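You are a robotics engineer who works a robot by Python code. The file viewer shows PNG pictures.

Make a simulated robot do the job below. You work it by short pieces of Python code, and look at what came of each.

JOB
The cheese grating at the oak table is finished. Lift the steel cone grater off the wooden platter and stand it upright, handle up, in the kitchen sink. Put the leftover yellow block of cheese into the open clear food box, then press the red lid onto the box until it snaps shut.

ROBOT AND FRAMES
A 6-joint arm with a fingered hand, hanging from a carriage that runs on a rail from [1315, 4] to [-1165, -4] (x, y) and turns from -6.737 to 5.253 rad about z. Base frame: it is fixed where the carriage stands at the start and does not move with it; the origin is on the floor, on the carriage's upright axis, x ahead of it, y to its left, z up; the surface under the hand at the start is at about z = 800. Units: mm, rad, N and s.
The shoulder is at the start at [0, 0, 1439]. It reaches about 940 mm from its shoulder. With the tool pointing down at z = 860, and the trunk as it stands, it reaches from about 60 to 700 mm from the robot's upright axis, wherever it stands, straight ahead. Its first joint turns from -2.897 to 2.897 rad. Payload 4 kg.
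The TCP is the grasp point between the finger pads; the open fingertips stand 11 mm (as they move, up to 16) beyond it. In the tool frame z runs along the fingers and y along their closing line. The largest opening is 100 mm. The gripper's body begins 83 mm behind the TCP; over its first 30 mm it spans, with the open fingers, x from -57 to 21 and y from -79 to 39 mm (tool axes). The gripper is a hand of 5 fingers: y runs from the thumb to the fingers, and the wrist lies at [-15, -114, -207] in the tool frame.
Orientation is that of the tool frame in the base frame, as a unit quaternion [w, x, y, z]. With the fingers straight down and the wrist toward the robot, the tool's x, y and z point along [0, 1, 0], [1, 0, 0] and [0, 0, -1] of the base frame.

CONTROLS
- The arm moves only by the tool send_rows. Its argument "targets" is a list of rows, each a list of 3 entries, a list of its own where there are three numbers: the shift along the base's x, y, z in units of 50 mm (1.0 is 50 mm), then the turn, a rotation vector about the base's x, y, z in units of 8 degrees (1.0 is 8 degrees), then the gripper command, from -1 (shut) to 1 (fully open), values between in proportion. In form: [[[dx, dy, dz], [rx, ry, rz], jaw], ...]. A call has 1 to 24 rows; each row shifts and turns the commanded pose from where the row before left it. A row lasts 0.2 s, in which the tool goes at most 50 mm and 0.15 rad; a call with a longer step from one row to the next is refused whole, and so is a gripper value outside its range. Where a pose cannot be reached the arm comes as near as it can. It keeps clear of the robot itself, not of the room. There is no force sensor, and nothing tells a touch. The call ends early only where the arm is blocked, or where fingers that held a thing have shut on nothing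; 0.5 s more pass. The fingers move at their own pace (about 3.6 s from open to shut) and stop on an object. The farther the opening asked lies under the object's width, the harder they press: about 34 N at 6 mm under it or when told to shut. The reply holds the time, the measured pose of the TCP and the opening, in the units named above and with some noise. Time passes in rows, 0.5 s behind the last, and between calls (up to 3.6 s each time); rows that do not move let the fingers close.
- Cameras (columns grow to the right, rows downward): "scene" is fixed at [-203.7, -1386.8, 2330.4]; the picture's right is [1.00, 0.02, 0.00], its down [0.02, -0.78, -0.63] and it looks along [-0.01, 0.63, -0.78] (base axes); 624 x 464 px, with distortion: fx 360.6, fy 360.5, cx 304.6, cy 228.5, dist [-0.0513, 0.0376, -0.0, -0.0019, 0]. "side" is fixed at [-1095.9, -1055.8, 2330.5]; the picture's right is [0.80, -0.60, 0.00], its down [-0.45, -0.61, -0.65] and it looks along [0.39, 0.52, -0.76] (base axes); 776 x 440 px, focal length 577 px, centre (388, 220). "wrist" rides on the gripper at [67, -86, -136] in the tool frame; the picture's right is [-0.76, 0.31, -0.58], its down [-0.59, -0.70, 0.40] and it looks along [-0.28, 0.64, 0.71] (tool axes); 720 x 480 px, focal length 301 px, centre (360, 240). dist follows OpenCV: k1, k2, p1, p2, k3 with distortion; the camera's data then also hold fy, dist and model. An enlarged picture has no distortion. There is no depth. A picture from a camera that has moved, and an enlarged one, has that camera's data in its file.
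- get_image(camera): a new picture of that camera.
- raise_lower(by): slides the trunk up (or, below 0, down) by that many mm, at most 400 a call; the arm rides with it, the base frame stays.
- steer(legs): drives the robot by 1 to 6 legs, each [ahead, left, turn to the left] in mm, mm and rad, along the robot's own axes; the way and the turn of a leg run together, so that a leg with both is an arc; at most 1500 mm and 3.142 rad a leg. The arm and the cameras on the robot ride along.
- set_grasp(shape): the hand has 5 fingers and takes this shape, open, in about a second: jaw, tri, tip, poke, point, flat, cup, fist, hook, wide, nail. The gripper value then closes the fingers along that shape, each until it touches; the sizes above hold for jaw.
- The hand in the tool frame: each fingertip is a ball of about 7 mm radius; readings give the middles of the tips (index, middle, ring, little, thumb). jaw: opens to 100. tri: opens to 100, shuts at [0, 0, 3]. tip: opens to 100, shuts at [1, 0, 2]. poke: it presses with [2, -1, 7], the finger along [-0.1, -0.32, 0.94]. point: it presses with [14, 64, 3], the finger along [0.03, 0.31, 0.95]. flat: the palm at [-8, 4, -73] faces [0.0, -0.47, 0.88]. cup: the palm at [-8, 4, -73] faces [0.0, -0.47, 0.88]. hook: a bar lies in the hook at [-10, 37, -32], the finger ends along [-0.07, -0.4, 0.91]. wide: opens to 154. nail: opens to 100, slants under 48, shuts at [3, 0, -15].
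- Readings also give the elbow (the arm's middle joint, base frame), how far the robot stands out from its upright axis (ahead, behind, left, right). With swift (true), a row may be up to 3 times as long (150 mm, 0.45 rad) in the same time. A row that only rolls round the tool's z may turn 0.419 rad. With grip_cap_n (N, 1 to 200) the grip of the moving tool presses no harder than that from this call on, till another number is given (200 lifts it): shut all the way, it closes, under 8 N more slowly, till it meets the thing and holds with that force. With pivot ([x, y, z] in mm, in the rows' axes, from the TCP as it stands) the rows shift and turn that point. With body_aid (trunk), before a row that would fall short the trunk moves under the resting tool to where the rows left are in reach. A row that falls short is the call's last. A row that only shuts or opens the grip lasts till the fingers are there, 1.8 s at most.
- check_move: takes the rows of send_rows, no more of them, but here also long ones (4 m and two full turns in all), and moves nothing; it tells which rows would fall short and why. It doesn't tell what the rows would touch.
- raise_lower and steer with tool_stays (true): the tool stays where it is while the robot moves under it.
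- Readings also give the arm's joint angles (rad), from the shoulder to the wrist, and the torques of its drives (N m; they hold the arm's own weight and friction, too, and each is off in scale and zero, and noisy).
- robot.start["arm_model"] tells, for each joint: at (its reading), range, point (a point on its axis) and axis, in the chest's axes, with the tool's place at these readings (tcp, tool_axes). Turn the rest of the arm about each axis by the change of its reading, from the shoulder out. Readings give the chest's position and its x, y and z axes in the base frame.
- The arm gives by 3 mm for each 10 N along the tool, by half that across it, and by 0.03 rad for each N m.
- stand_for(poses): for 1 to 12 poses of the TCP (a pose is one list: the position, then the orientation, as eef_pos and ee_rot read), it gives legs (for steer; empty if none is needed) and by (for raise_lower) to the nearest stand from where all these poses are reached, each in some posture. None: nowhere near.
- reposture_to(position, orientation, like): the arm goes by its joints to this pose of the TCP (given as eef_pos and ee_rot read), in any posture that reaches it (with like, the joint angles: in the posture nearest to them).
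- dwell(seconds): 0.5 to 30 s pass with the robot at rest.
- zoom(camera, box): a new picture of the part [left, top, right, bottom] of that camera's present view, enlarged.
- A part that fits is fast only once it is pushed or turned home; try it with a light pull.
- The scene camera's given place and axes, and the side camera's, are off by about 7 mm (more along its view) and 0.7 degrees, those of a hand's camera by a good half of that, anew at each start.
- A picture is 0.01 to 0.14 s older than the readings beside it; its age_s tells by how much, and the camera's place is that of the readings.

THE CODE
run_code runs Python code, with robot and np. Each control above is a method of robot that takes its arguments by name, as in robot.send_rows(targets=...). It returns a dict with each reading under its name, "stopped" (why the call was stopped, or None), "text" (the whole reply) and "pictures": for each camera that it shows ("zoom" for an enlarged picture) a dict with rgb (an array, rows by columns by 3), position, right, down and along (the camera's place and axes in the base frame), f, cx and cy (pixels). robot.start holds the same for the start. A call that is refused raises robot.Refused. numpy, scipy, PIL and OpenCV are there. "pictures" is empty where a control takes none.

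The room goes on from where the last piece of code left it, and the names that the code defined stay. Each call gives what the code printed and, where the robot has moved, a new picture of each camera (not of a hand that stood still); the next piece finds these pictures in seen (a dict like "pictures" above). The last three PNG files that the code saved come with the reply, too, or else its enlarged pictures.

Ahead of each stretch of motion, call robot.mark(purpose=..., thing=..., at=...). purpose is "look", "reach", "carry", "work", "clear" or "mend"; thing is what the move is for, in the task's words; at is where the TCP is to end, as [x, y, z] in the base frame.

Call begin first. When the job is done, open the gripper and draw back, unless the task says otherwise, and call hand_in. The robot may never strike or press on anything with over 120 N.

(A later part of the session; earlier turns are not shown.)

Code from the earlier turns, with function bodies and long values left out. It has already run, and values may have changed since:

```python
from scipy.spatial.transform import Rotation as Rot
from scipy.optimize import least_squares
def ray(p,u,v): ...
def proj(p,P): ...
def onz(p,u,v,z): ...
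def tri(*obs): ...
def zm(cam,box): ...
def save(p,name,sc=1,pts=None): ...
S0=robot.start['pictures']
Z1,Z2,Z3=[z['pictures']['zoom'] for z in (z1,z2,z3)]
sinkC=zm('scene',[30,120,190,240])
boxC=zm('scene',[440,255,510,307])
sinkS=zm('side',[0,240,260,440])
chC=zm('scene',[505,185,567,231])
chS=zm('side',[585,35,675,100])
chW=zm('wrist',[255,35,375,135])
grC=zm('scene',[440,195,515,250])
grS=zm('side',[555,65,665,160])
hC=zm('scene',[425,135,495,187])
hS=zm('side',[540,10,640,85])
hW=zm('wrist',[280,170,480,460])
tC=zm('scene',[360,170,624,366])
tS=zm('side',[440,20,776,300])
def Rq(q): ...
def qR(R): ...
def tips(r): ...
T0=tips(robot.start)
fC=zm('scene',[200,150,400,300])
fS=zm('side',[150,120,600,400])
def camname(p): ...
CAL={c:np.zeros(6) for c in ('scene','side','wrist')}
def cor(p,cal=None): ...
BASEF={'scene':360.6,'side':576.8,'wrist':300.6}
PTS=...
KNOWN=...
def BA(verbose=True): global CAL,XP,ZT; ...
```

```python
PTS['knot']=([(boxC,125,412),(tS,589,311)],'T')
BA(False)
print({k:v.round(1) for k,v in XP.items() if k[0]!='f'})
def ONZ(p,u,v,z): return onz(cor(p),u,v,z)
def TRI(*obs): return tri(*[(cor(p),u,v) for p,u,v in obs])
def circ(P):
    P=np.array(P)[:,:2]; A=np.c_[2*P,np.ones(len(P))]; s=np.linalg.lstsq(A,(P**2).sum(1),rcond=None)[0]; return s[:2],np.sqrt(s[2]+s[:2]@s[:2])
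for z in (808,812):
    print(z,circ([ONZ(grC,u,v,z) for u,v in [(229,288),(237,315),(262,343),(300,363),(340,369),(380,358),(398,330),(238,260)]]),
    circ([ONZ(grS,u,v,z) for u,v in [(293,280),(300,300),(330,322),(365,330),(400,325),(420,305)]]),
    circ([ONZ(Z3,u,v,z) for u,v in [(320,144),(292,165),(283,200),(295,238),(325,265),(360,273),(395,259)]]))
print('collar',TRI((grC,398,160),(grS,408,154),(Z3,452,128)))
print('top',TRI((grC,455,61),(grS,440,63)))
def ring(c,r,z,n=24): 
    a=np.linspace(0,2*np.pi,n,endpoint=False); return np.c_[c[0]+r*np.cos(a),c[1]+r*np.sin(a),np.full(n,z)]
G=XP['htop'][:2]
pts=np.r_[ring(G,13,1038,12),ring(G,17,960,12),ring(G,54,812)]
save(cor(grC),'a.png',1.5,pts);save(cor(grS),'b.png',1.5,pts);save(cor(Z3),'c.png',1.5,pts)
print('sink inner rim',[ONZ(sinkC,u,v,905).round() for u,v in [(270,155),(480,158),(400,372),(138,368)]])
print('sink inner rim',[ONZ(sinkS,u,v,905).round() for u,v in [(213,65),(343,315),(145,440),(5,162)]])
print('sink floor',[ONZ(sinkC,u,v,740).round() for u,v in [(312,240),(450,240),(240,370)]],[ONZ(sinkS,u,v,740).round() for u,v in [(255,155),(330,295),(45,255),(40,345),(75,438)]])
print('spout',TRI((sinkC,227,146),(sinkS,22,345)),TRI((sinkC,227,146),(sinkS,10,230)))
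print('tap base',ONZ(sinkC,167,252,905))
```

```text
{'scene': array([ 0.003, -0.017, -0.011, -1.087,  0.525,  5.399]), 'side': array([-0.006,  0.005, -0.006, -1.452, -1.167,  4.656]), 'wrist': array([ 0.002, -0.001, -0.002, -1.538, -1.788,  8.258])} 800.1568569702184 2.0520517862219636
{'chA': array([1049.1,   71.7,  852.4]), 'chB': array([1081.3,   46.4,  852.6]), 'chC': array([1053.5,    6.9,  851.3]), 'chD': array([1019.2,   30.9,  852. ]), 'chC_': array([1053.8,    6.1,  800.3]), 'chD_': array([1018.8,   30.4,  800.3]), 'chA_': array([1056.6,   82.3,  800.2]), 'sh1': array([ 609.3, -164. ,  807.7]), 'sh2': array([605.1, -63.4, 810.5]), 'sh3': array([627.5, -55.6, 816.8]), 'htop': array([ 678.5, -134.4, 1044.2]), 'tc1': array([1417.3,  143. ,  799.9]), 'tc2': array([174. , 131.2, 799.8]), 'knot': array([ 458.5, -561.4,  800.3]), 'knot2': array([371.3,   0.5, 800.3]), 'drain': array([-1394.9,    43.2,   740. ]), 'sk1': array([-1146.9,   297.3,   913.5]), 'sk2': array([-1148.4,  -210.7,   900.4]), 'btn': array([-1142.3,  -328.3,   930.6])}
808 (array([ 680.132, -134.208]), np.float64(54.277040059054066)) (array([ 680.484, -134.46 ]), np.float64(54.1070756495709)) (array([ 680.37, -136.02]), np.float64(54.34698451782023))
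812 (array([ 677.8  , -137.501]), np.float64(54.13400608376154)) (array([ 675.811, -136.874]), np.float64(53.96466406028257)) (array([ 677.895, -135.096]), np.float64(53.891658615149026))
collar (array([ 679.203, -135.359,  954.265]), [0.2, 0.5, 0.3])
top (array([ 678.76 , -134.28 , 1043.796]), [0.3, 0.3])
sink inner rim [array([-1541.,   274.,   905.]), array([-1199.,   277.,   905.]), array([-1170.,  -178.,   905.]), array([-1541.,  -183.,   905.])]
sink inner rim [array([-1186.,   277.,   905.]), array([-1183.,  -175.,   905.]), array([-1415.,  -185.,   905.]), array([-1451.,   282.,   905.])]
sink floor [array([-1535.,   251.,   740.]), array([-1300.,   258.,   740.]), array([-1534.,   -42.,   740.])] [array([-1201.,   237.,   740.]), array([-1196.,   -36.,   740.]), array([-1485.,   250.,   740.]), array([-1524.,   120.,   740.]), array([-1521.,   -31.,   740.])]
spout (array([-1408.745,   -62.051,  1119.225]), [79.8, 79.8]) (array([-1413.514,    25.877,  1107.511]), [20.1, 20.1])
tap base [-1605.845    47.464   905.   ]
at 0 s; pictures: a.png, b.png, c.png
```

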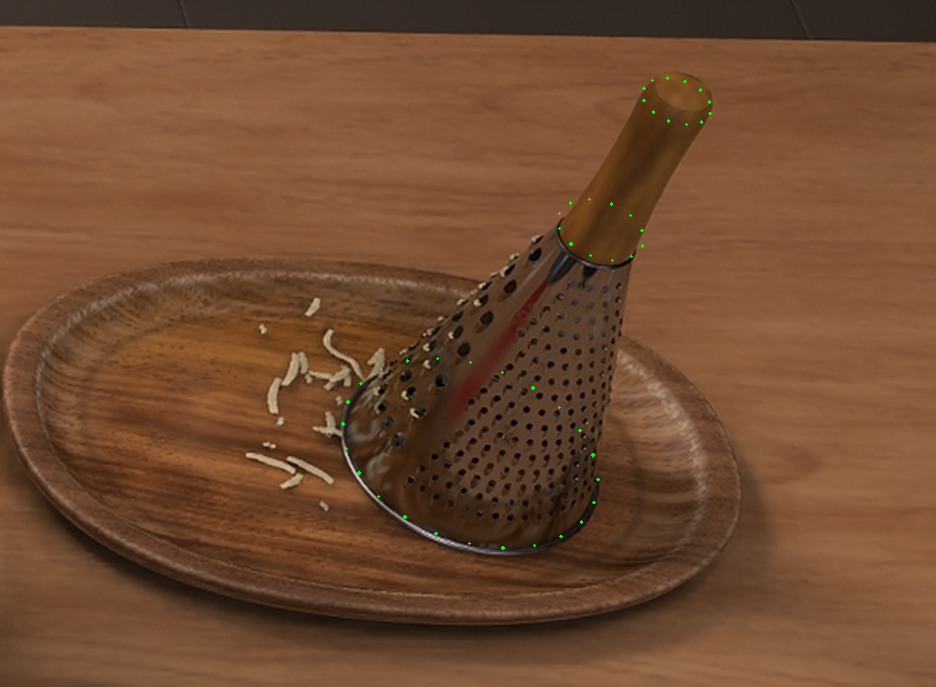

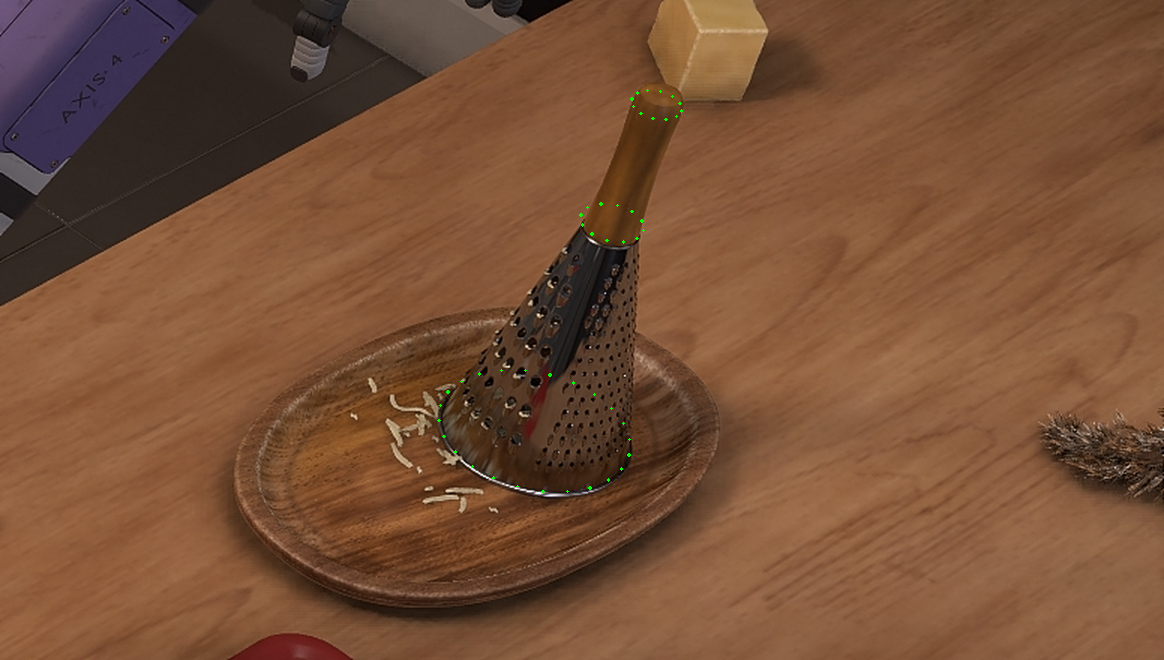

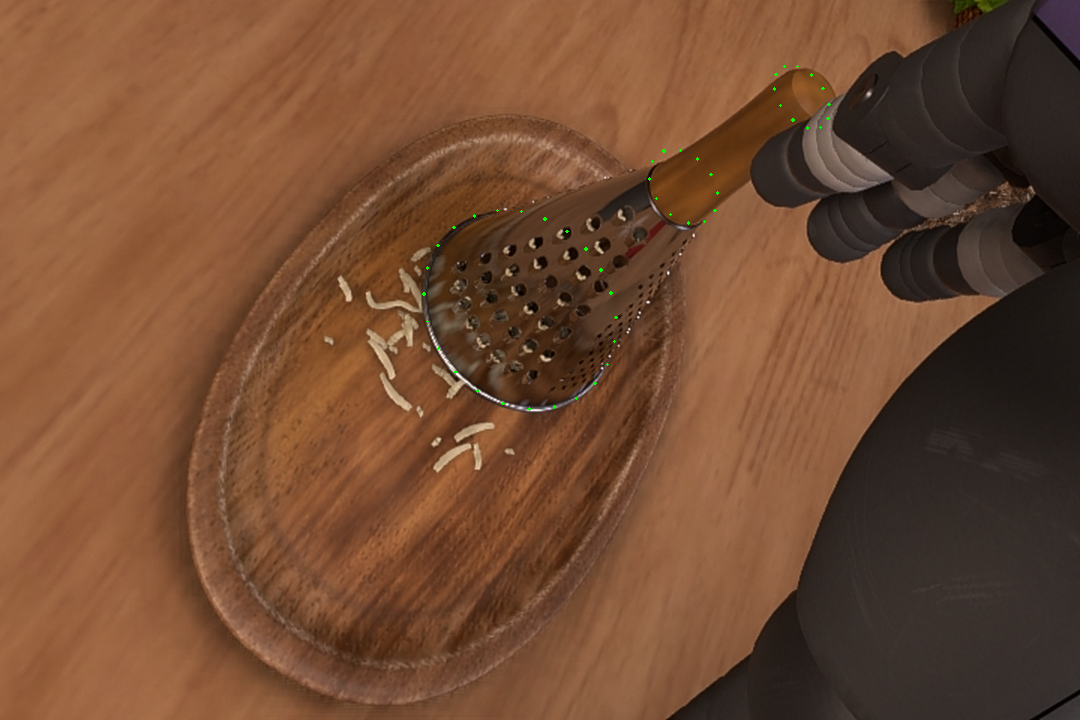

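```python
AM=robot.start['arm_model']
def fk(q,frames=False):
    T=np.eye(4);P=[]
    for i in range(7):
        a=np.array(AM['axis'][i]);p=np.array(AM['point'][i])
        P.append(T[:3,:3]@p+T[:3,3])
        if np.linalg.norm(a)<.1: continue
        R=Rot.from_rotvec(a/np.linalg.norm(a)*(q[i]-AM['at'][i])).as_matrix()
        M=np.eye(4);M[:3,:3]=R;M[:3,3]=p-R@p;T=T@M
    pos=T[:3,:3]@AM['tcp']+T[:3,3];R=T[:3,:3]@np.array(AM['tool_axes']).T
    return (pos,R,P) if frames else (pos,R)
IDX=[0,1,3,4,5,6];RG=np.array(AM['range'])
def ik(pos,R,chest=(0,0,1438.5),head=0,q0=None):
    H=Rot.from_euler('z',head); pl=H.inv().apply(np.array(pos,float)-chest); Rl=(H.inv()*R).as_matrix()
    q0=np.array(AM['at'] if q0 is None else q0,float)
    def f(x):
        q=np.zeros(7);q[IDX]=x;p,Rm=fk(q)
        return np.r_[p-pl,300*Rot.from_matrix(Rm@Rl.T).as_rotvec()]
    s=least_squares(f,np.clip(q0[IDX],RG[IDX,0]+1e-4,RG[IDX,1]-1e-4),bounds=(RG[IDX,0],RG[IDX,1]))
    q=np.zeros(7);q[IDX]=s.x
    P=H.apply(np.array(fk(q,True)[2]))+chest
    return q,round(float(np.linalg.norm(s.fun)),1),P[3].round(),P[5].round()
RD=Rot.from_matrix(np.array([[0,1,0],[1,0,0],[0,0,-1.]]).T)
def Rdown(yaw,tilt=0): return Rot.from_euler('z',yaw,degrees=True)*Rot.from_euler('y',-tilt,degrees=True)*RD
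for yaw in (0,-10,-20):
  for z in (1014,1100,1200):
    print(yaw,z,ik([679,-133,z],Rdown(yaw)))
print(robot.stand_for(poses=[[-1290,-60,950]+qR(Rdown(180)),[-1290,-60,1180]+qR(Rdown(180))]))
print(robot.stand_for(poses=[[1050,40,825]+qR(Rdown(-35))]))
a=zm('scene',[300,0,624,240]); b=zm('scene',[0,40,260,330])
tapS=zm('side',[0,295,80,415])
```

```text
0 1014 (array([ 0.32 ,  0.69 ,  0.   ,  1.138, -0.497, -1.162,  0.203]), 0.0, array([ 252.,  -83., 1176.]), array([ 565., -148., 1221.]))
0 1100 (array([ 0.363,  0.819,  0.   ,  1.2  , -0.923, -1.299,  0.61 ]), 0.0, array([ 277., -105., 1212.]), array([ 565., -148., 1307.]))
0 1200 (array([ 0.13 ,  0.981,  0.   ,  1.259,  1.107, -1.646, -1.21 ]), 6.4, array([ 326.,  -43., 1263.]), array([ 562., -144., 1410.]))
-10 1014 (array([ 0.238,  0.646,  0.   ,  1.21 , -0.107, -1.209,  0.05 ]), 0.0, array([ 246.,  -60., 1165.]), array([ 564., -128., 1221.]))
-10 1100 (array([ 0.273,  0.731,  0.   ,  1.333, -0.375, -1.409,  0.293]), 0.0, array([ 266.,  -74., 1187.]), array([ 564., -128., 1307.]))
-10 1200 (array([ 0.195,  0.858,  0.   ,  1.418,  0.207, -1.631, -0.223]), 0.0, array([ 299.,  -59., 1224.]), array([ 564., -128., 1407.]))
-20 1014 (array([ 0.142,  0.653,  0.   ,  1.201,  0.347, -1.198, -0.159]), 0.0, array([ 253.,  -36., 1167.]), array([ 567., -108., 1221.]))
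-20 1100 (array([ 0.091,  0.777,  0.   ,  1.273,  0.803, -1.355, -0.584]), 0.0, array([ 286.,  -26., 1200.]), array([ 567., -108., 1307.]))
-20 1200 (array([ 0.274,  0.895,  0.   ,  1.375, -0.684, -1.642,  0.743]), 0.0, array([ 301.,  -85., 1236.]), array([ 567., -108., 1407.]))
{'stopped': None, 'text': 'legs: [[-678.0, -2.1, 0.0], [0.0, 0.0, -0.262]]\nby: -100.0', 'legs': [[-678.0, -2.1, 0.0], [0.0, 0.0, -0.262]], 'by': -100.0, 'pictures': {}}
{'stopped': None, 'text': 'legs: [[522.0, 1.6, 0.0]]\nby: -100.0', 'legs': [[522.0, 1.6, 0.0]], 'by': -100.0, 'pictures': {}}
at 0 s; pictures: scene, wrist, side, 027_zoom.png, 028_zoom.png, 029_zoom.png
```

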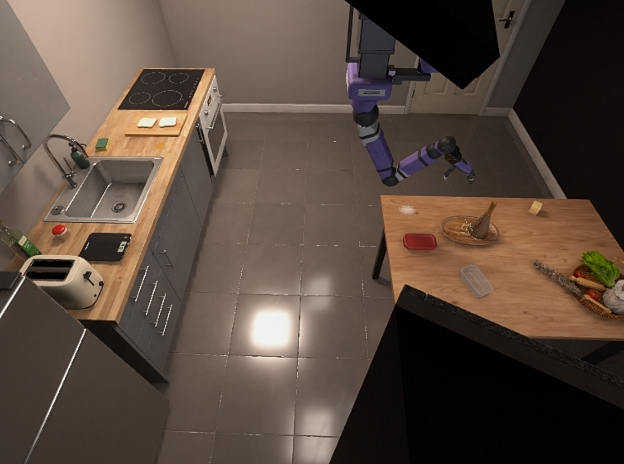

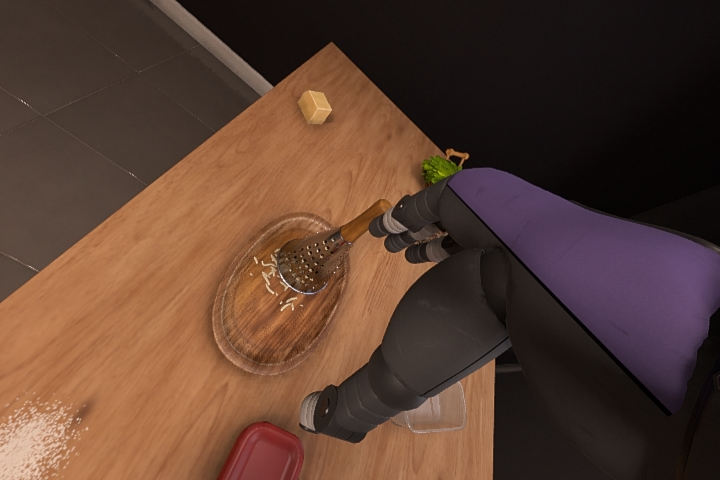

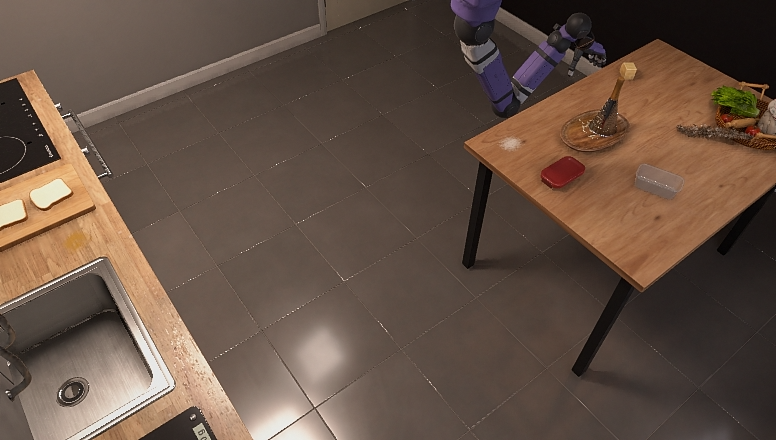

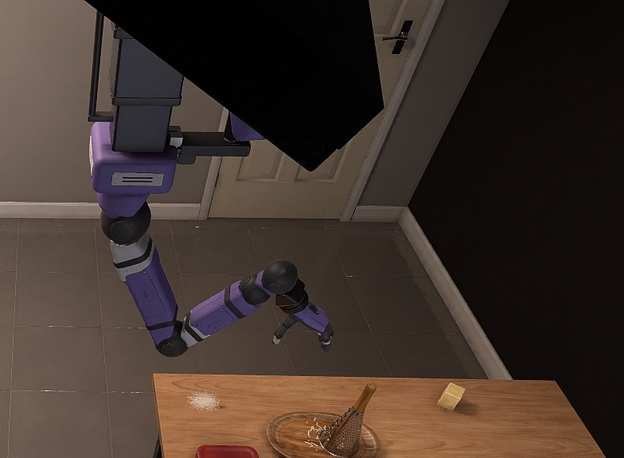

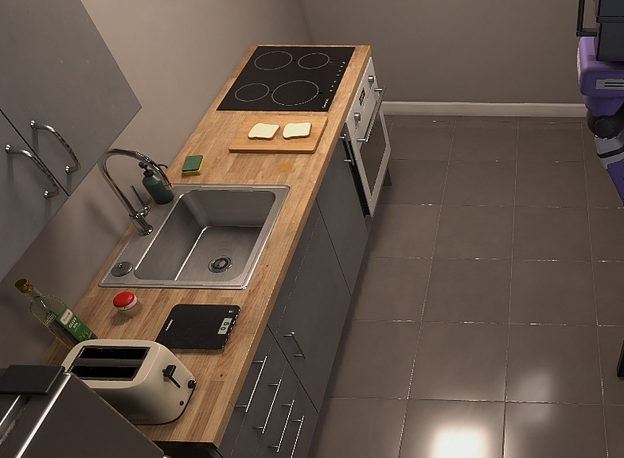

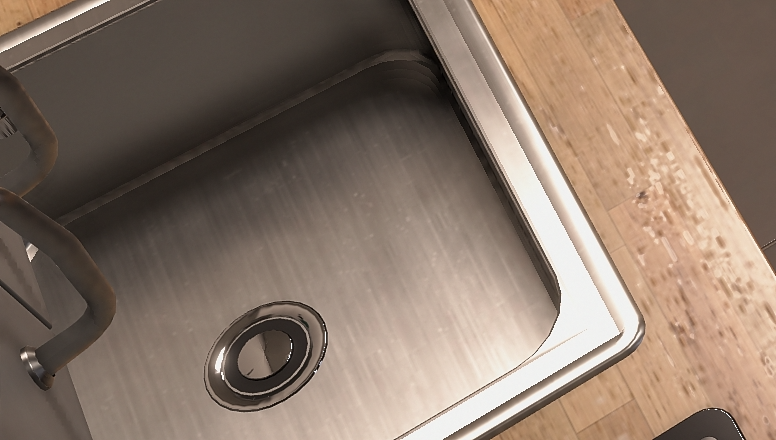

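```python
from scipy.interpolate import PchipInterpolator
from scipy.spatial.transform import Slerp
last=robot.start
def gv(w): return float(np.clip(w/50-1,-1,1))
def bez(P,t):
    P=[np.array(p,float) for p in P]
    while len(P)>1: P=[a+(b-a)*t for a,b in zip(P[:-1],P[1:])]
    return P[0]
def ease(t): return 0.35*t+0.65*(3*t*t-2*t**3)
def curve(P,n):
    ts=np.linspace(0,1,400);X=np.array([bez(P,t) for t in ts]);L=np.r_[0,np.cumsum(np.linalg.norm(np.diff(X,axis=0),axis=1))]
    s=ease(np.arange(1,n+1)/n)
    return np.array([bez(P,np.interp(k*L[-1],L,ts)) for k in s]),s
def mkrows(p0,R0,poses):
    rows=[];p=np.array(p0,float);R=R0
    for pp,RR,g in poses:
        rows.append([((np.array(pp)-p)/50).tolist(),(np.degrees((RR*R.inv()).as_rotvec())/8).tolist(),float(g)]);p=np.array(pp,float);R=RR
    return rows
def slerp(Ra,Rb,t): return Rot.from_rotvec((Rb*Ra.inv()).as_rotvec()*float(np.clip(t,0,1)))*Ra
def show(r):
    global last; last=r
    print({k:r.get(k) for k in ('stopped','time_s','eef_pos','ee_rot','grip_width','fingertips','joint angles','joint torques','elbow','robot x, y, heading','chest position')})
def sim(poses,r=None,chest=None,head=None,q=None):
    r=r or last; q=r['joint angles'] if q is None else q
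    for pp,RR,g in poses:
        q,e,el,wr=ik(pp,RR,r['chest position'] if chest is None else chest,r['robot x, y, heading'][2] if head is None else head,q)
        print(np.round(pp),q.round(2),e,el,wr)
p0=np.array(last['eef_pos']);R0=Rq(last['ee_rot'])
G=np.array([679.3,-135.2]);Rg=Rdown(-12.5)
pg=np.r_[G,1012]+Rg.apply([2,0,0])
X,s=curve([p0,[600,-117,1125],[pg[0],pg[1],1125],[pg[0],pg[1],1100],pg],12)
poses=[(x,slerp(R0,Rg,k/0.3),gv(100-42*k)) for x,k in zip(X,s)]
sim(poses)
rows=mkrows(p0,R0,poses)
print(robot.check_move(targets=rows)['text'])
```

```text
[ 478.  -94. 1152.] [ 0.22  0.38  0.    2.19  0.31 -1.95 -0.44] 0.0 [ 167.  -37. 1107.] [ 364. -106. 1359.]
[ 497.  -98. 1148.] [ 0.22  0.4   0.    2.13  0.26 -1.9  -0.36] 0.0 [ 174.  -38. 1110.] [ 382. -104. 1355.]
[ 521. -102. 1143.] [ 0.21  0.43  0.    2.05  0.17 -1.84 -0.23] 0.0 [ 183.  -40. 1116.] [ 406. -101. 1350.]
[ 549. -108. 1138.] [ 0.22  0.47  0.    1.95  0.03 -1.77 -0.04] 0.0 [ 196.  -43. 1124.] [ 434.  -99. 1345.]
[ 580. -114. 1132.] [ 0.22  0.52  0.    1.83  0.   -1.71 -0.  ] 0.0 [ 212.  -47. 1135.] [ 465. -103. 1339.]
[ 612. -120. 1126.] [ 0.22  0.58  0.    1.69 -0.   -1.63  0.  ] 0.0 [ 229.  -51. 1149.] [ 497. -110. 1332.]
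[ 643. -126. 1115.] [ 0.22  0.64  0.    1.55 -0.02 -1.54  0.02] 0.0 [ 246.  -55. 1163.] [ 528. -116. 1322.]
[ 667. -131. 1096.] [ 0.21  0.68  0.    1.41  0.04 -1.44 -0.04] 0.0 [ 257.  -54. 1173.] [ 553. -121. 1303.]
[ 677. -133. 1069.] [ 0.21  0.68  0.    1.32  0.02 -1.36 -0.01] 0.0 [ 256.  -55. 1173.] [ 562. -123. 1276.]
[ 679. -133. 1044.] [ 0.22  0.67  0.    1.27  0.01 -1.29 -0.01] 0.0 [ 252.  -55. 1169.] [ 565. -123. 1251.]
[ 680. -133. 1025.] [ 0.22  0.65  0.    1.23  0.01 -1.24 -0.  ] 0.0 [ 249.  -54. 1166.] [ 565. -123. 1232.]
[ 680. -133. 1012.] [ 0.22  0.65  0.    1.21  0.01 -1.21 -0.  ] 0.0 [ 247.  -54. 1164.] [ 565. -123. 1219.]
every row is in reach
fingertips at the last pose, as now bent (base frame): [[735.0, -140.0, 1012.0], [733.0, -157.0, 1008.0], [729.0, -173.0, 1012.0], [722.0, -187.0, 1033.0], [623.0, -121.0, 1009.0]]
at 0 s; pictures: scene, wrist, side
```

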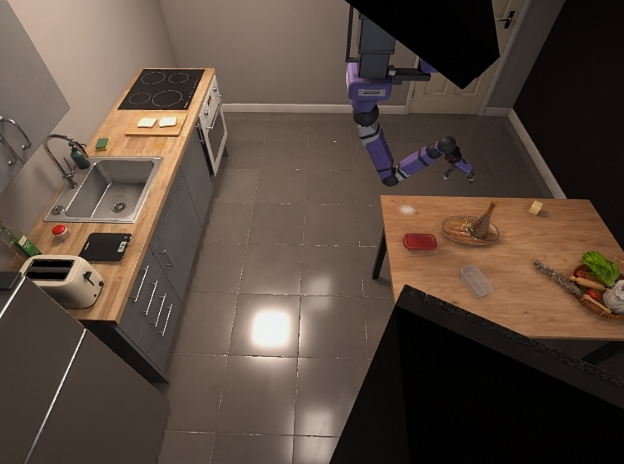

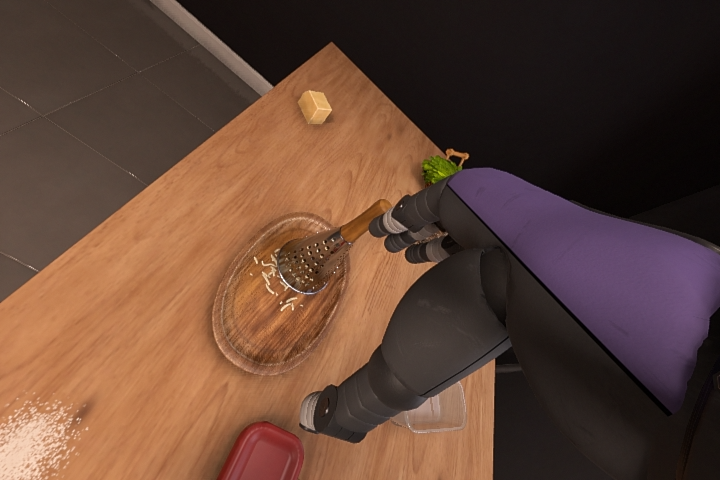

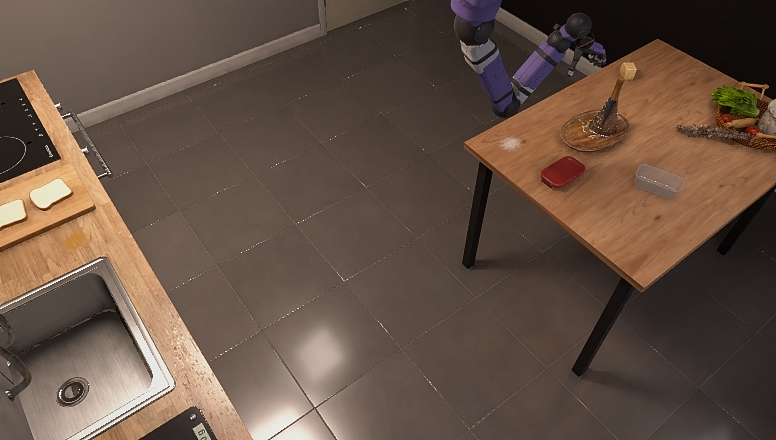

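```python
robot.mark(purpose='reach',thing='steel cone grater',at=pg.round(1).tolist())
r=robot.send_rows(targets=rows);show(r);r1=r
W1=robot.get_image(camera='wrist')['pictures']['wrist']
g1C=zm('scene',[465,170,535,222]);g1S=zm('side',[575,40,675,115]);g1W=zm('wrist',[250,200,490,400])
```

```text
{'stopped': None, 'time_s': 2.9, 'eef_pos': [680.1, -133.8, 1012.4], 'ee_rot': [0.0, 0.779, 0.627, 0.002], 'grip_width': 58.1, 'fingertips': [[5.9, 33.7, 4.5], [-11.6, 34.5, 3.2], [-26.8, 37.3, 1.2], [-42.3, 37.7, -14.8], [0.7, -33.1, 3.4]], 'joint angles': [0.218, 0.639, 0.0, 1.213, -0.009, -1.203, 0.01], 'joint torques': [-2.62, 19.14, -0.35, 7.51, -0.07, 0.75, 0.04], 'elbow': [245.6, -53.8, 1162.9], 'robot x, y, heading': [-0.1, -0.2, 0.002], 'chest position': [-0.5, 0.1, 1438.1]}
at 3 s; pictures: scene, wrist, side, 035_zoom.png, 036_zoom.png, 037_zoom.png
```

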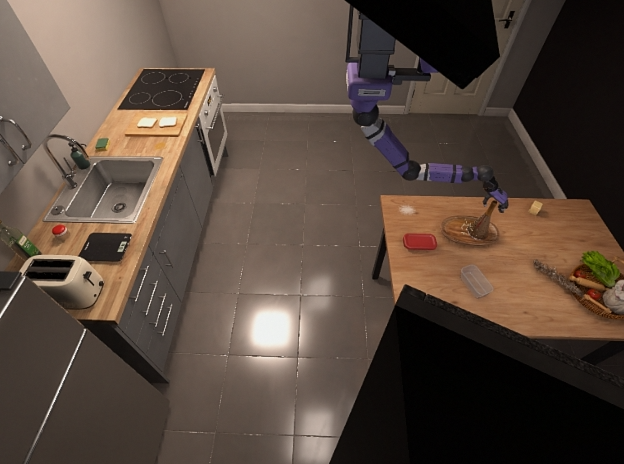

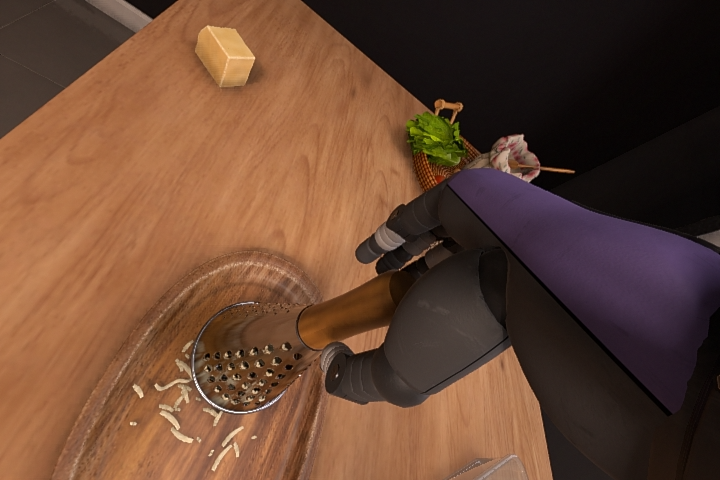

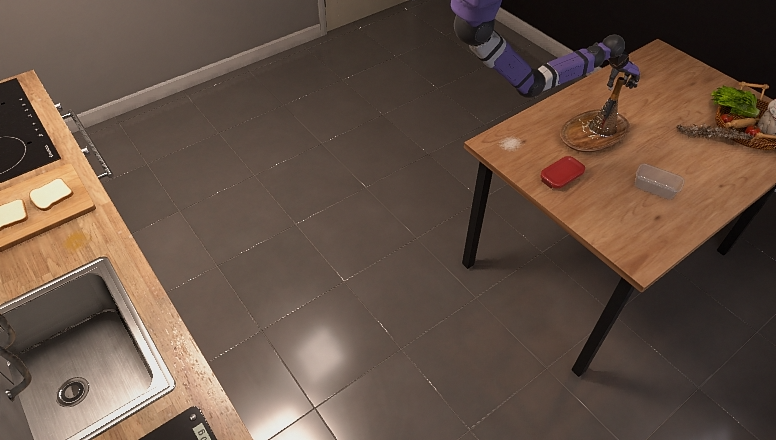

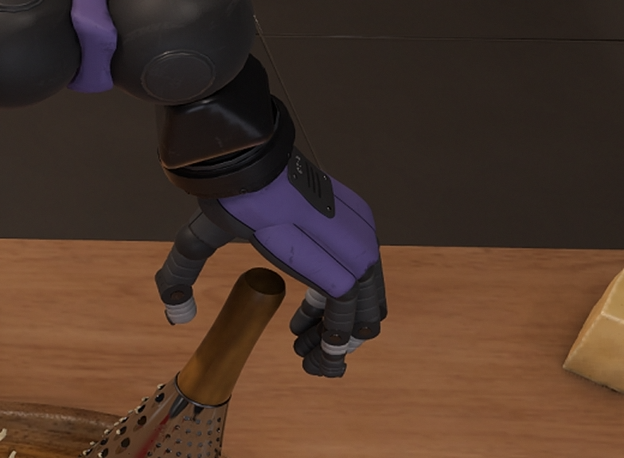

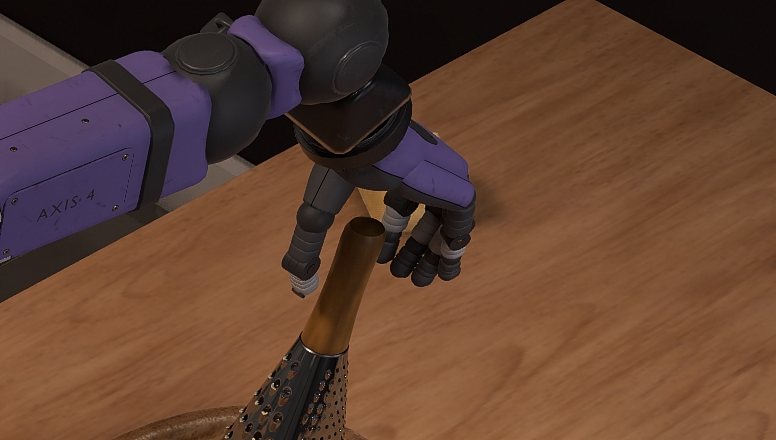

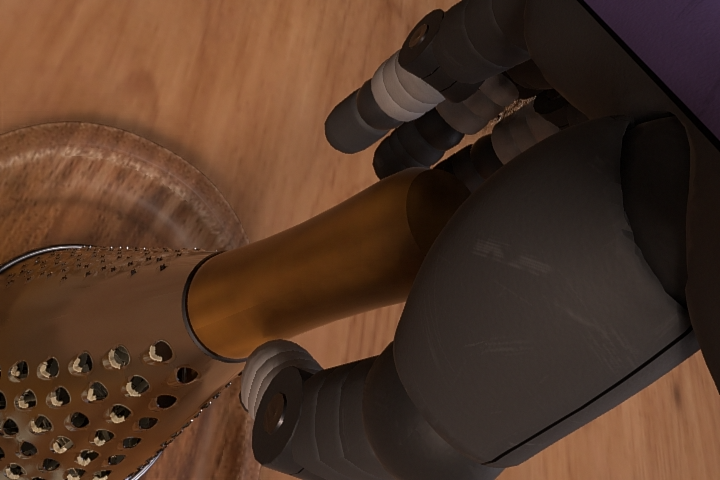

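```python
T1=tips(r1)
pts=np.r_[ring(G,13,1038,12),ring(G,17,955,12),ring(G,54,809),T1]
ch1W=zm('wrist',[170,10,290,100]); sh1W=zm('wrist',[110,290,350,480])
save(cor(sh1W),'a.png',1,np.r_[pts,[XP['sh1'],XP['sh2'],XP['sh3']]]);save(cor(ch1W),'b.png',1,[v for k,v in XP.items() if k[:2]=='ch']);save(cor(g1W),'c.png',1,pts)
```

```text
at 3 s; pictures: a.png, b.png, c.png
```

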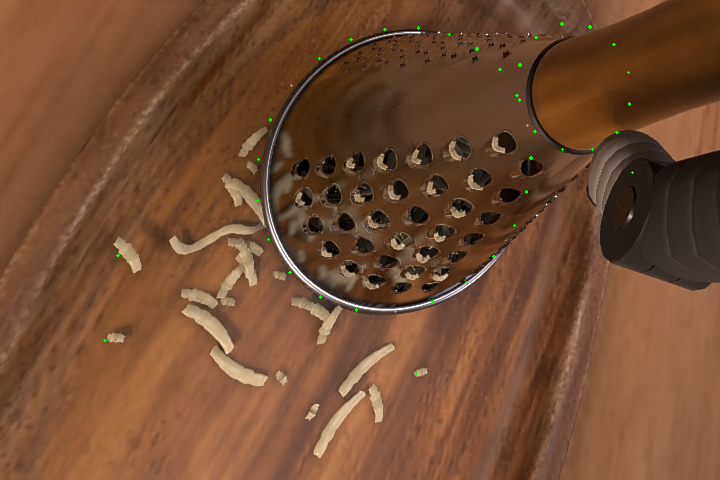

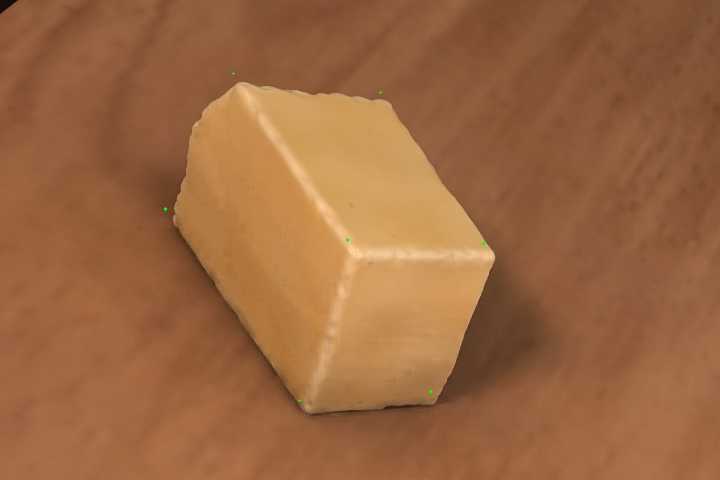

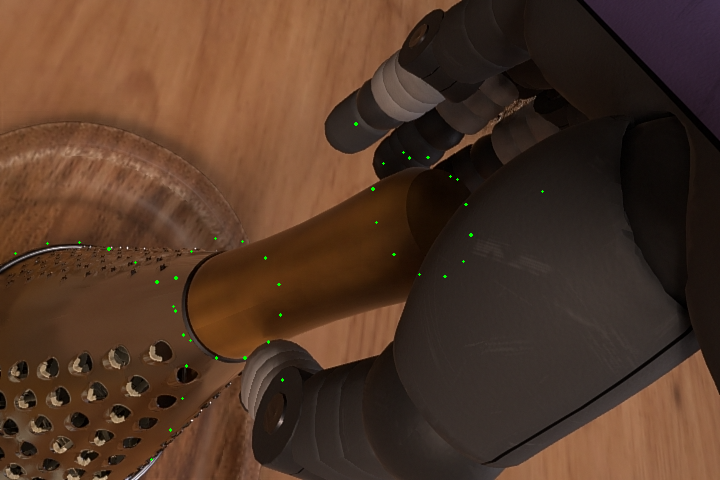

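```python
for n,uv in dict(chA=(243,86),chB=(388,104),chC=(492,257),chD=(354,254),chC_=(435,402),chD_=(309,411),chA_=(176,223)).items(): PTS[n][0].append((ch1W,)+uv)
for n,uv in dict(sh1=(421,372),sh2=(116,338),sh3=(128,254)).items(): PTS[n][0].append((sh1W,)+uv)
PTS['sh4']=([(grC,179,297),(grS,286,326),(Z3,291,294),(sh1W,312,411)],None)
PTS['sh5']=([(grC,187,281),(grS,280,314),(Z3,280,274),(sh1W,281,377)],None)
KNOWN=[k for k in KNOWN if camname(k[0])!='wrist']+[(hW,354,96,T0[0],2),(hW,380,121,T0[1],2),(g1W,352,125,T1[0],2),(g1S,400,268,T1[1],2),(g1S,421,276,T1[2],2),(g1S,448,270,T1[3],2),(g1C,301,324,T1[0],2)]
BA(True)
z=809
print(circ([ONZ(grC,u,v,z) for u,v in [(229,288),(237,315),(262,343),(300,363),(340,369),(380,358),(398,330),(238,260)]]),
    circ([ONZ(grS,u,v,z) for u,v in [(293,280),(300,300),(330,322),(365,330),(400,325),(420,305)]]),
    circ([ONZ(Z3,u,v,z) for u,v in [(320,144),(292,165),(283,200),(295,238),(325,265),(360,273),(395,259)]]),
    circ([ONZ(sh1W,u,v,z) for u,v in [(410,33),(340,54),(290,105),(266,185),(285,255),(340,300),(400,311),(460,291)]]))
print('collar',TRI((grC,398,160),(grS,408,154),(Z3,452,128)))
```

```text
chA [1048.1   68.3  852.8] [ 0.   0.   0.1 -0.1 -0.   0.5 -0.2 -0.1]
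chB [1080.3   42.9  852.9] [-0.1 -0.   0.3  0.  -0.2  0.2 -0.1 -0.2]
chC [1052.     3.3  851.8] [-0.4  0.5  0.3 -0.2 -0.1  0.4 -0.1 -0.4]
chD [1018.3   27.9  851.9] [-0.1 -0.   0.   0.3 -0.1  0.3  0.1 -0.5]
chC_ [1052.2    2.7  800.7] [ 0.1  0.2 -0.4  0.1  0.1  0.2  0.3 -0.4]
chD_ [1017.4   26.8  800.9] [ 0.1  0.4 -0.2  0.2 -0.2 -0.2]
chA_ [1054.7   78.3  800.8] [ 0.4  0.2 -0.3  0.8 -0.3 -0.5]
sh1 [ 607.4 -165.8  808.2] [ 0.1  0.  -0.3 -0.   0.4  0.1 -0.  -0.1]
sh2 [604.1 -64.8 810.6] [ 0.3 -0.1  0.2  0.2  0.2  0.1 -0.3  0. ]
sh3 [626.5 -57.  816.8] [ 0.  -0.1  0.3  0.1 -0.1  0.  -0.1  0. ]
htop [ 677.9 -136.  1044.5] [ 0.1 -0.4  0.1  0.3]
tc1 [1415.5  137.9  800.4] [-0.6  0.1  0.2 -0.7  0.4  0.4]
tc2 [173.  132.2 800.3] [-1.1 -0.   1.3 -1.3]
knot [ 455.6 -563.1  800.7] [ 0.1 -0.1 -0.1  0.3]
knot2 [369.1   0.5 801. ] [-1.2 -0.6 -0.4  0.4  0.8 -0.5]
drain [-1400.8    50.2   742.1] [ 0.  -0.1  0.   0.1]
sk1 [-1150.7   304.2   916. ] [-0.3  1.4 -0.2 -0.9]
sk2 [-1153.9  -205.    901.9] [-0.2  0.6 -0.1 -0.4]
btn [-1148.3  -323.    932. ] [ 0.2 -0.6  0.1  0.5]
f0 [-759.6  348.8    0.4] [-0.2  1.   0.9 -0.7]
f1 [-756.9 -106.     0. ] [-0.3 -1.  -0.4  1.4]
f2 [-758.6  798.6    0.4] [-0.4 -0.   0.5  0.4]
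f3 [-302.3  351.     0.3] [-0.4  0.4  0.5 -0. ]
f4 [-304.6  798.2    0.4] [-0.5  1.1  0.8 -0.4]
f5 [148.1 804.3  -0.4] [ 0.8  0.1 -0.5 -0.5]
f6 [149.3 353.   -0.7] [ 1.3 -0.5 -0.9 -0.3]
f7 [-304.5 -104.9   -0.8] [ 0.9 -1.5 -1.3  0.3]
f8 [ 151.3 -105.3   -0.5] [ 0.7 -0.2 -0.5 -0.3]
f9 [-762.6 1254.1   -0. ] [ 0.2  1.1  0.2 -1. ]
f10 [-306.8 1249.5    0.8] [-1.8  0.3  1.4  0.7]
f11 [ 148.2 1256.3   -0. ] [ 0.1 -0.  -0.1 -0.1]
sh4 [ 591.8 -131.8  808.1] [ 0.5 -0.1 -0.3  0.  -0.1  0.4  0.1 -0. ]
sh5 [ 600.1 -118.   807.9] [ 0.1  0.1 -0.4 -0.2  0.   0.3  0.2 -0.1]
known scene [ 1.3 -0.4]
known scene [ 0.4 -0. ]
known scene [-0.2 -0.2]
known side [ 0.9 -0.7]
known side [-0.4  0.4]
known side [-1.   0.5]
known side [-1.1  0.7]
known side [-0.9  0.3]
known wrist [-0.3  0. ]
known wrist [-0.3  0.3]
known wrist [0.1 0. ]
known side [ 1.  -0.5]
known side [0.6 0. ]
known side [-0.1 -0.4]
known scene [0.6 0.2]
{'scene': array([ 0.004, -0.017, -0.007, -3.099, -0.543,  1.675]), 'side': array([-0.006,  0.006, -0.002, -6.927, -4.135, -1.506]), 'wrist': array([-0.004,  0.002, -0.001, -1.192, -3.368,  4.379])} 800.6694358434873 1.691663277472872
(array([ 678.348, -136.642]), np.float64(54.301827073457176)) (array([ 678.029, -136.766]), np.float64(54.18669874306662)) (array([ 678.69 , -137.865]), np.float64(54.58619476127497)) (array([ 677.146, -138.01 ]), np.float64(53.53472846536768))
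collar (array([ 678.504, -137.04 ,  954.576]), [0.4, 0.3, 0.2])
at 3 s; pictures: none, as the robot has not moved
```

```python
r=robot.send_rows(targets=[[[0,0,0],[0,0,0],-1]],grip_cap_n=22);show(r)
a=zm('wrist',[150,200,490,430]); b=zm('side',[575,40,675,140])
```

```text
{'stopped': None, 'time_s': 5.4, 'eef_pos': [680.2, -133.8, 1012.9], 'ee_rot': [0.001, 0.779, 0.627, 0.003], 'grip_width': 13.5, 'fingertips': [[5.7, 12.9, 3.4], [-10.9, 14.8, 3.2], [-27.1, 8.4, 0.7], [-42.2, 9.9, -11.5], [-0.1, -17.4, 2.5]], 'joint angles': [0.218, 0.637, 0.0, 1.215, -0.009, -1.203, 0.01], 'joint torques': [-1.76, 18.95, -0.46, 6.77, 0.03, 0.56, -0.02], 'elbow': [245.6, -53.8, 1162.9], 'robot x, y, heading': [-0.1, -0.2, 0.002], 'chest position': [-0.4, 0.2, 1438.1]}
at 7 s; pictures: scene, wrist, side, 042_zoom.png, 043_zoom.png
```

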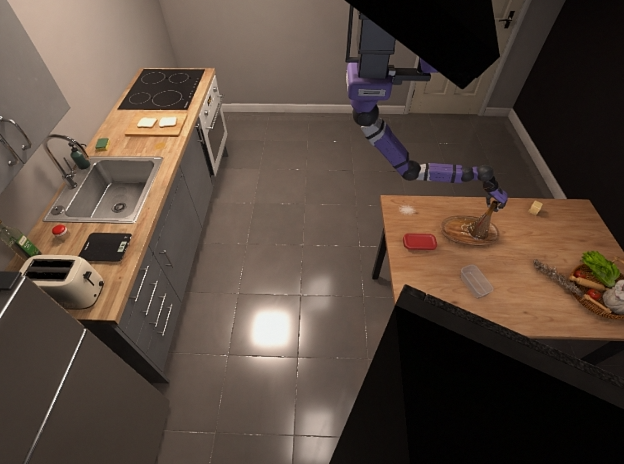

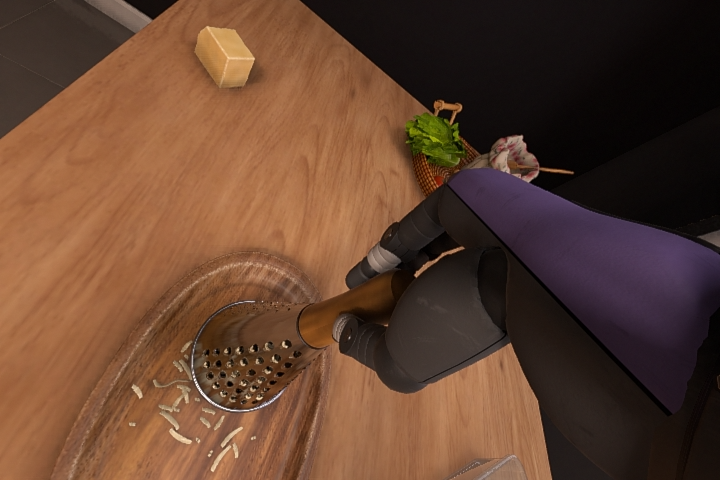

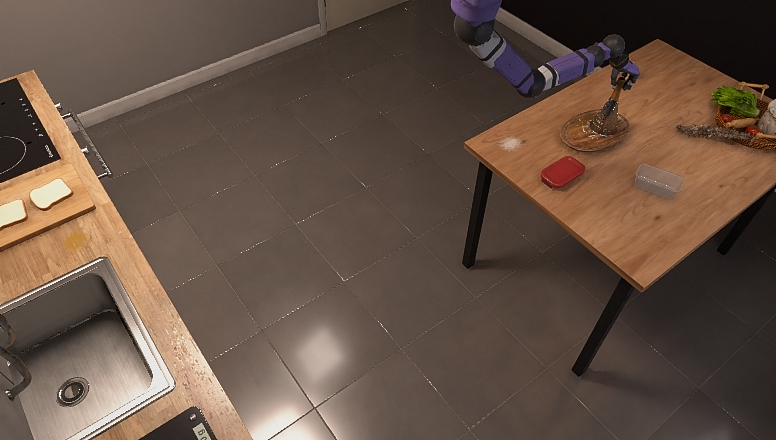

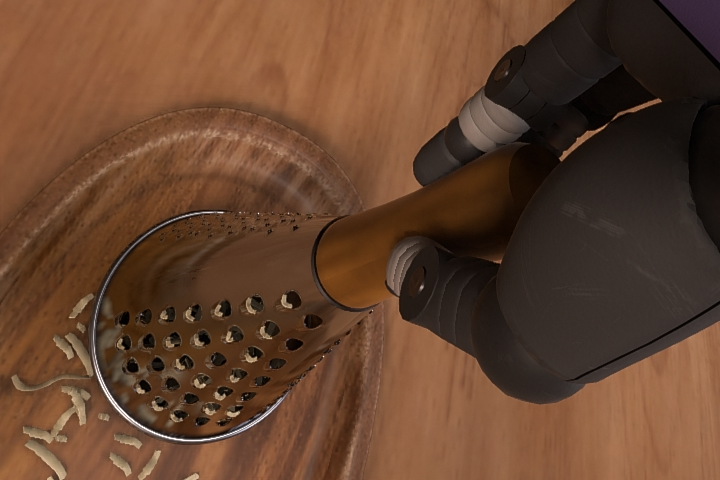

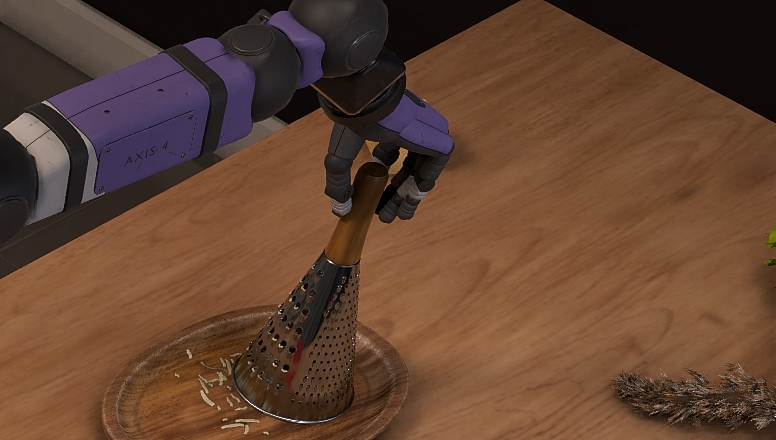

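```python
robot.mark(purpose='carry',thing='steel cone grater',at=[-1300,135,946])
r=robot.raise_lower(by=165);show(r);r2=r
W2=robot.get_image(camera='wrist')['pictures']['wrist']
g2W=zm('wrist',[150,200,490,430]); g2S=zm('side',[570,0,700,150]); g2C=zm('scene',[440,150,560,250])
```

```text
{'stopped': None, 'time_s': 9.4, 'eef_pos': [678.6, -133.3, 1175.2], 'ee_rot': [-0.001, 0.78, 0.626, 0.001], 'grip_width': 9.5, 'fingertips': [[7.1, 8.7, 3.2], [-12.0, 15.1, 5.0], [-27.1, 8.4, 0.7], [-42.4, 8.4, -11.9], [-1.9, -16.5, 1.5]], 'joint angles': [0.216, 0.639, 0.0, 1.21, 0.0, -1.203, 0.003], 'joint torques': [-1.9, 21.58, 0.07, 7.65, -0.15, 0.78, 0.04], 'elbow': [246.1, -53.2, 1328.9], 'robot x, y, heading': [-0.1, -0.2, 0.002], 'chest position': [-0.9, -0.6, 1604.2]}
at 9 s; pictures: scene, wrist, side, 047_zoom.png, 048_zoom.png, 049_zoom.png
```

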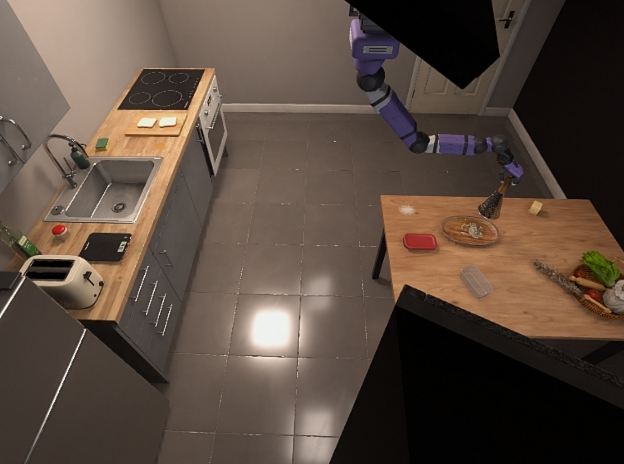

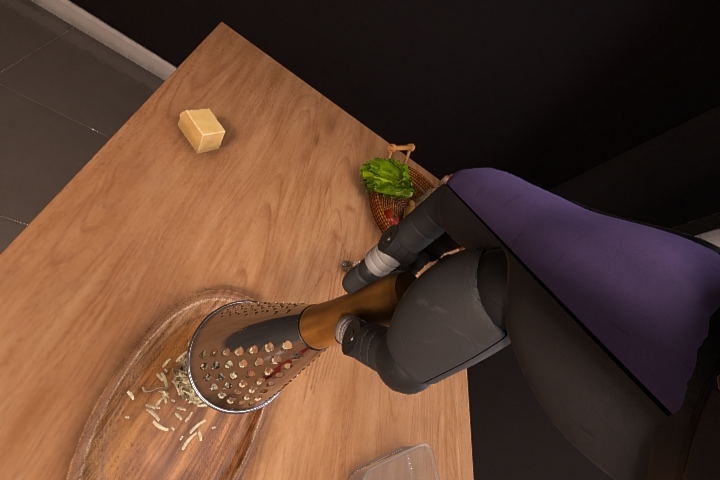

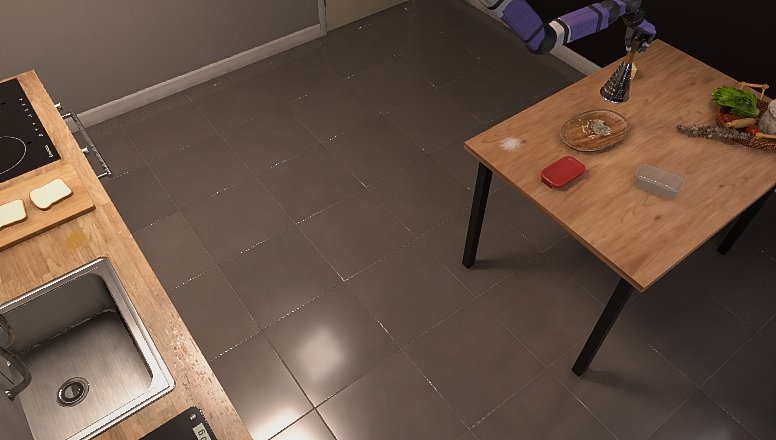

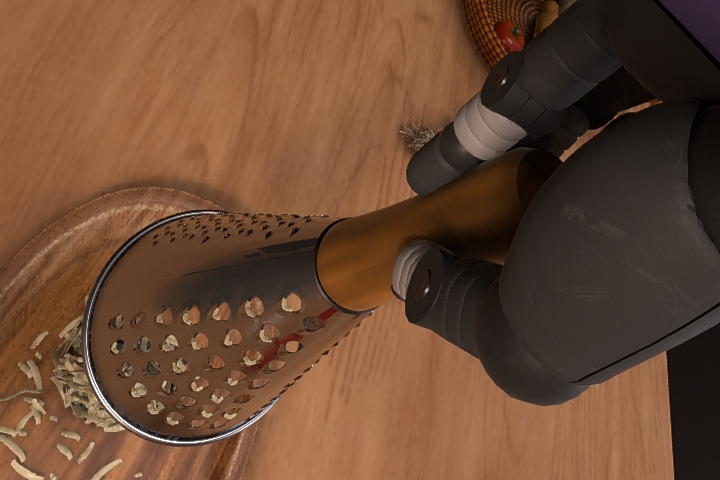

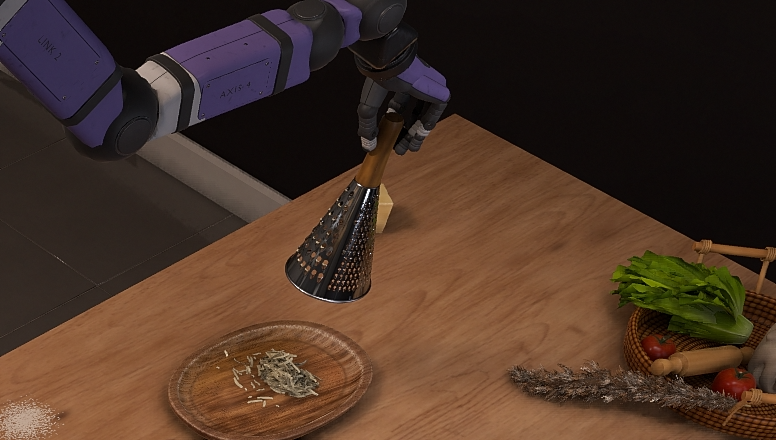

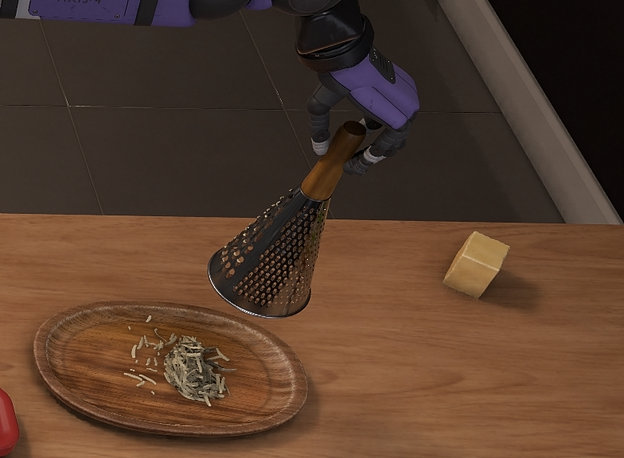

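```python
r=robot.get_image(camera='wrist');print(r['text'])
def fit_ring(obs,c0,rad=54.2):
    # circle in 3D with known radius from image points
    def f(x):
        n=np.array([x[3],x[4],1.]);n/=np.linalg.norm(n);out=[]
        for p,uv in obs:
            q=cor(p)
            for u,v in uv:
                o,d=ray(q,u,v);X=o+d*((x[:3]-o)@n)/(d@n);out.append(np.linalg.norm(X-x[:3])-rad)
        return np.r_[out,x[3]*3,x[4]*3]
    s=least_squares(f,np.r_[c0,0,0]);return s.x,np.abs(s.fun).max()
print(fit_ring([(g2W,[(210,212),(150,230),(103,277),(86,340),(105,400),(150,436),(200,441),(255,418)]),(g2S,[(286,266),(295,286),(320,299),(345,302),(366,294)]),(g2C,[(208,270),(220,296),(250,313),(280,317),(305,308)])],[678,-137,970]))
print(TRI((g2S,368,181),(g2C,316,192),(g2W,355,264)))
```

```text
taken
(array([ 678.757, -133.971,  972.728,   -0.025,    0.009]), np.float64(1.5680460301818115))
(array([ 679.295, -137.827, 1117.559]), [0.8, 0.9, 0.0])
at 9 s; pictures: none, as the robot has not moved
```

```python
a=zm('wrist',[150,200,490,430]); print('picture change',np.abs(a['rgb'].astype(float)-g2W['rgb']).mean())
try:
    r=robot.steer(legs=[[0,622*np.pi/2,3.141]]);show(r);print(r['text'][:400])
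except robot.Refused as e: print('refused',e)
```

```text
picture change 1.6442689043209877
{'stopped': 'stopped in leg 1: the held thing left the tool; the commanded pose is now the measured one', 'time_s': 17.1, 'eef_pos': [-1224.5, 313.6, 1177.2], 'ee_rot': [-0.001, -0.511, 0.859, 0.0], 'grip_width': 0.5, 'fingertips': [[6.1, 7.4, 1.8], [-11.2, 4.6, 4.2], [-27.4, 3.3, 0.2], [-41.8, 12.3, -11.1], [-0.4, -4.7, 3.1]], 'joint angles': [0.216, 0.641, 0.0, 1.211, -0.003, -1.206, 0.005], 'joint torques': [-2.07, 19.89, -0.67, 6.78, -0.13, 0.76, 0.06], 'elbow': [-828.7, 117.6, 1328.4], 'robot x, y, heading': [-609.1, -1.8, 2.863], 'chest position': [-609.4, -2.0, 1603.7]}
time_s: 17.1
eef_pos: [-1224.5, 313.6, 1177.2]
ee_rot: [-0.001, -0.511, 0.859, 0.0]
grip_width: 0.5
shape: jaw
fingertips: [[6.1, 7.4, 1.8], [-11.2, 4.6, 4.2], [-27.4, 3.3, 0.2], [-41.8, 12.3, -11.1], [-0.4, -4.7, 3.1]]
joint angles: [0.216, 0.641, 0.0, 1.211, -0.003, -1.206, 0.005]
joint torques: [-2.07, 19.89, -0.67, 6.78, -0.13, 0.76, 0.06]
elbow: [-828.7, 117.6, 1328.4]
trunk travel left (down
at 17 s; pictures: scene, wrist, side, 052_zoom.png
```

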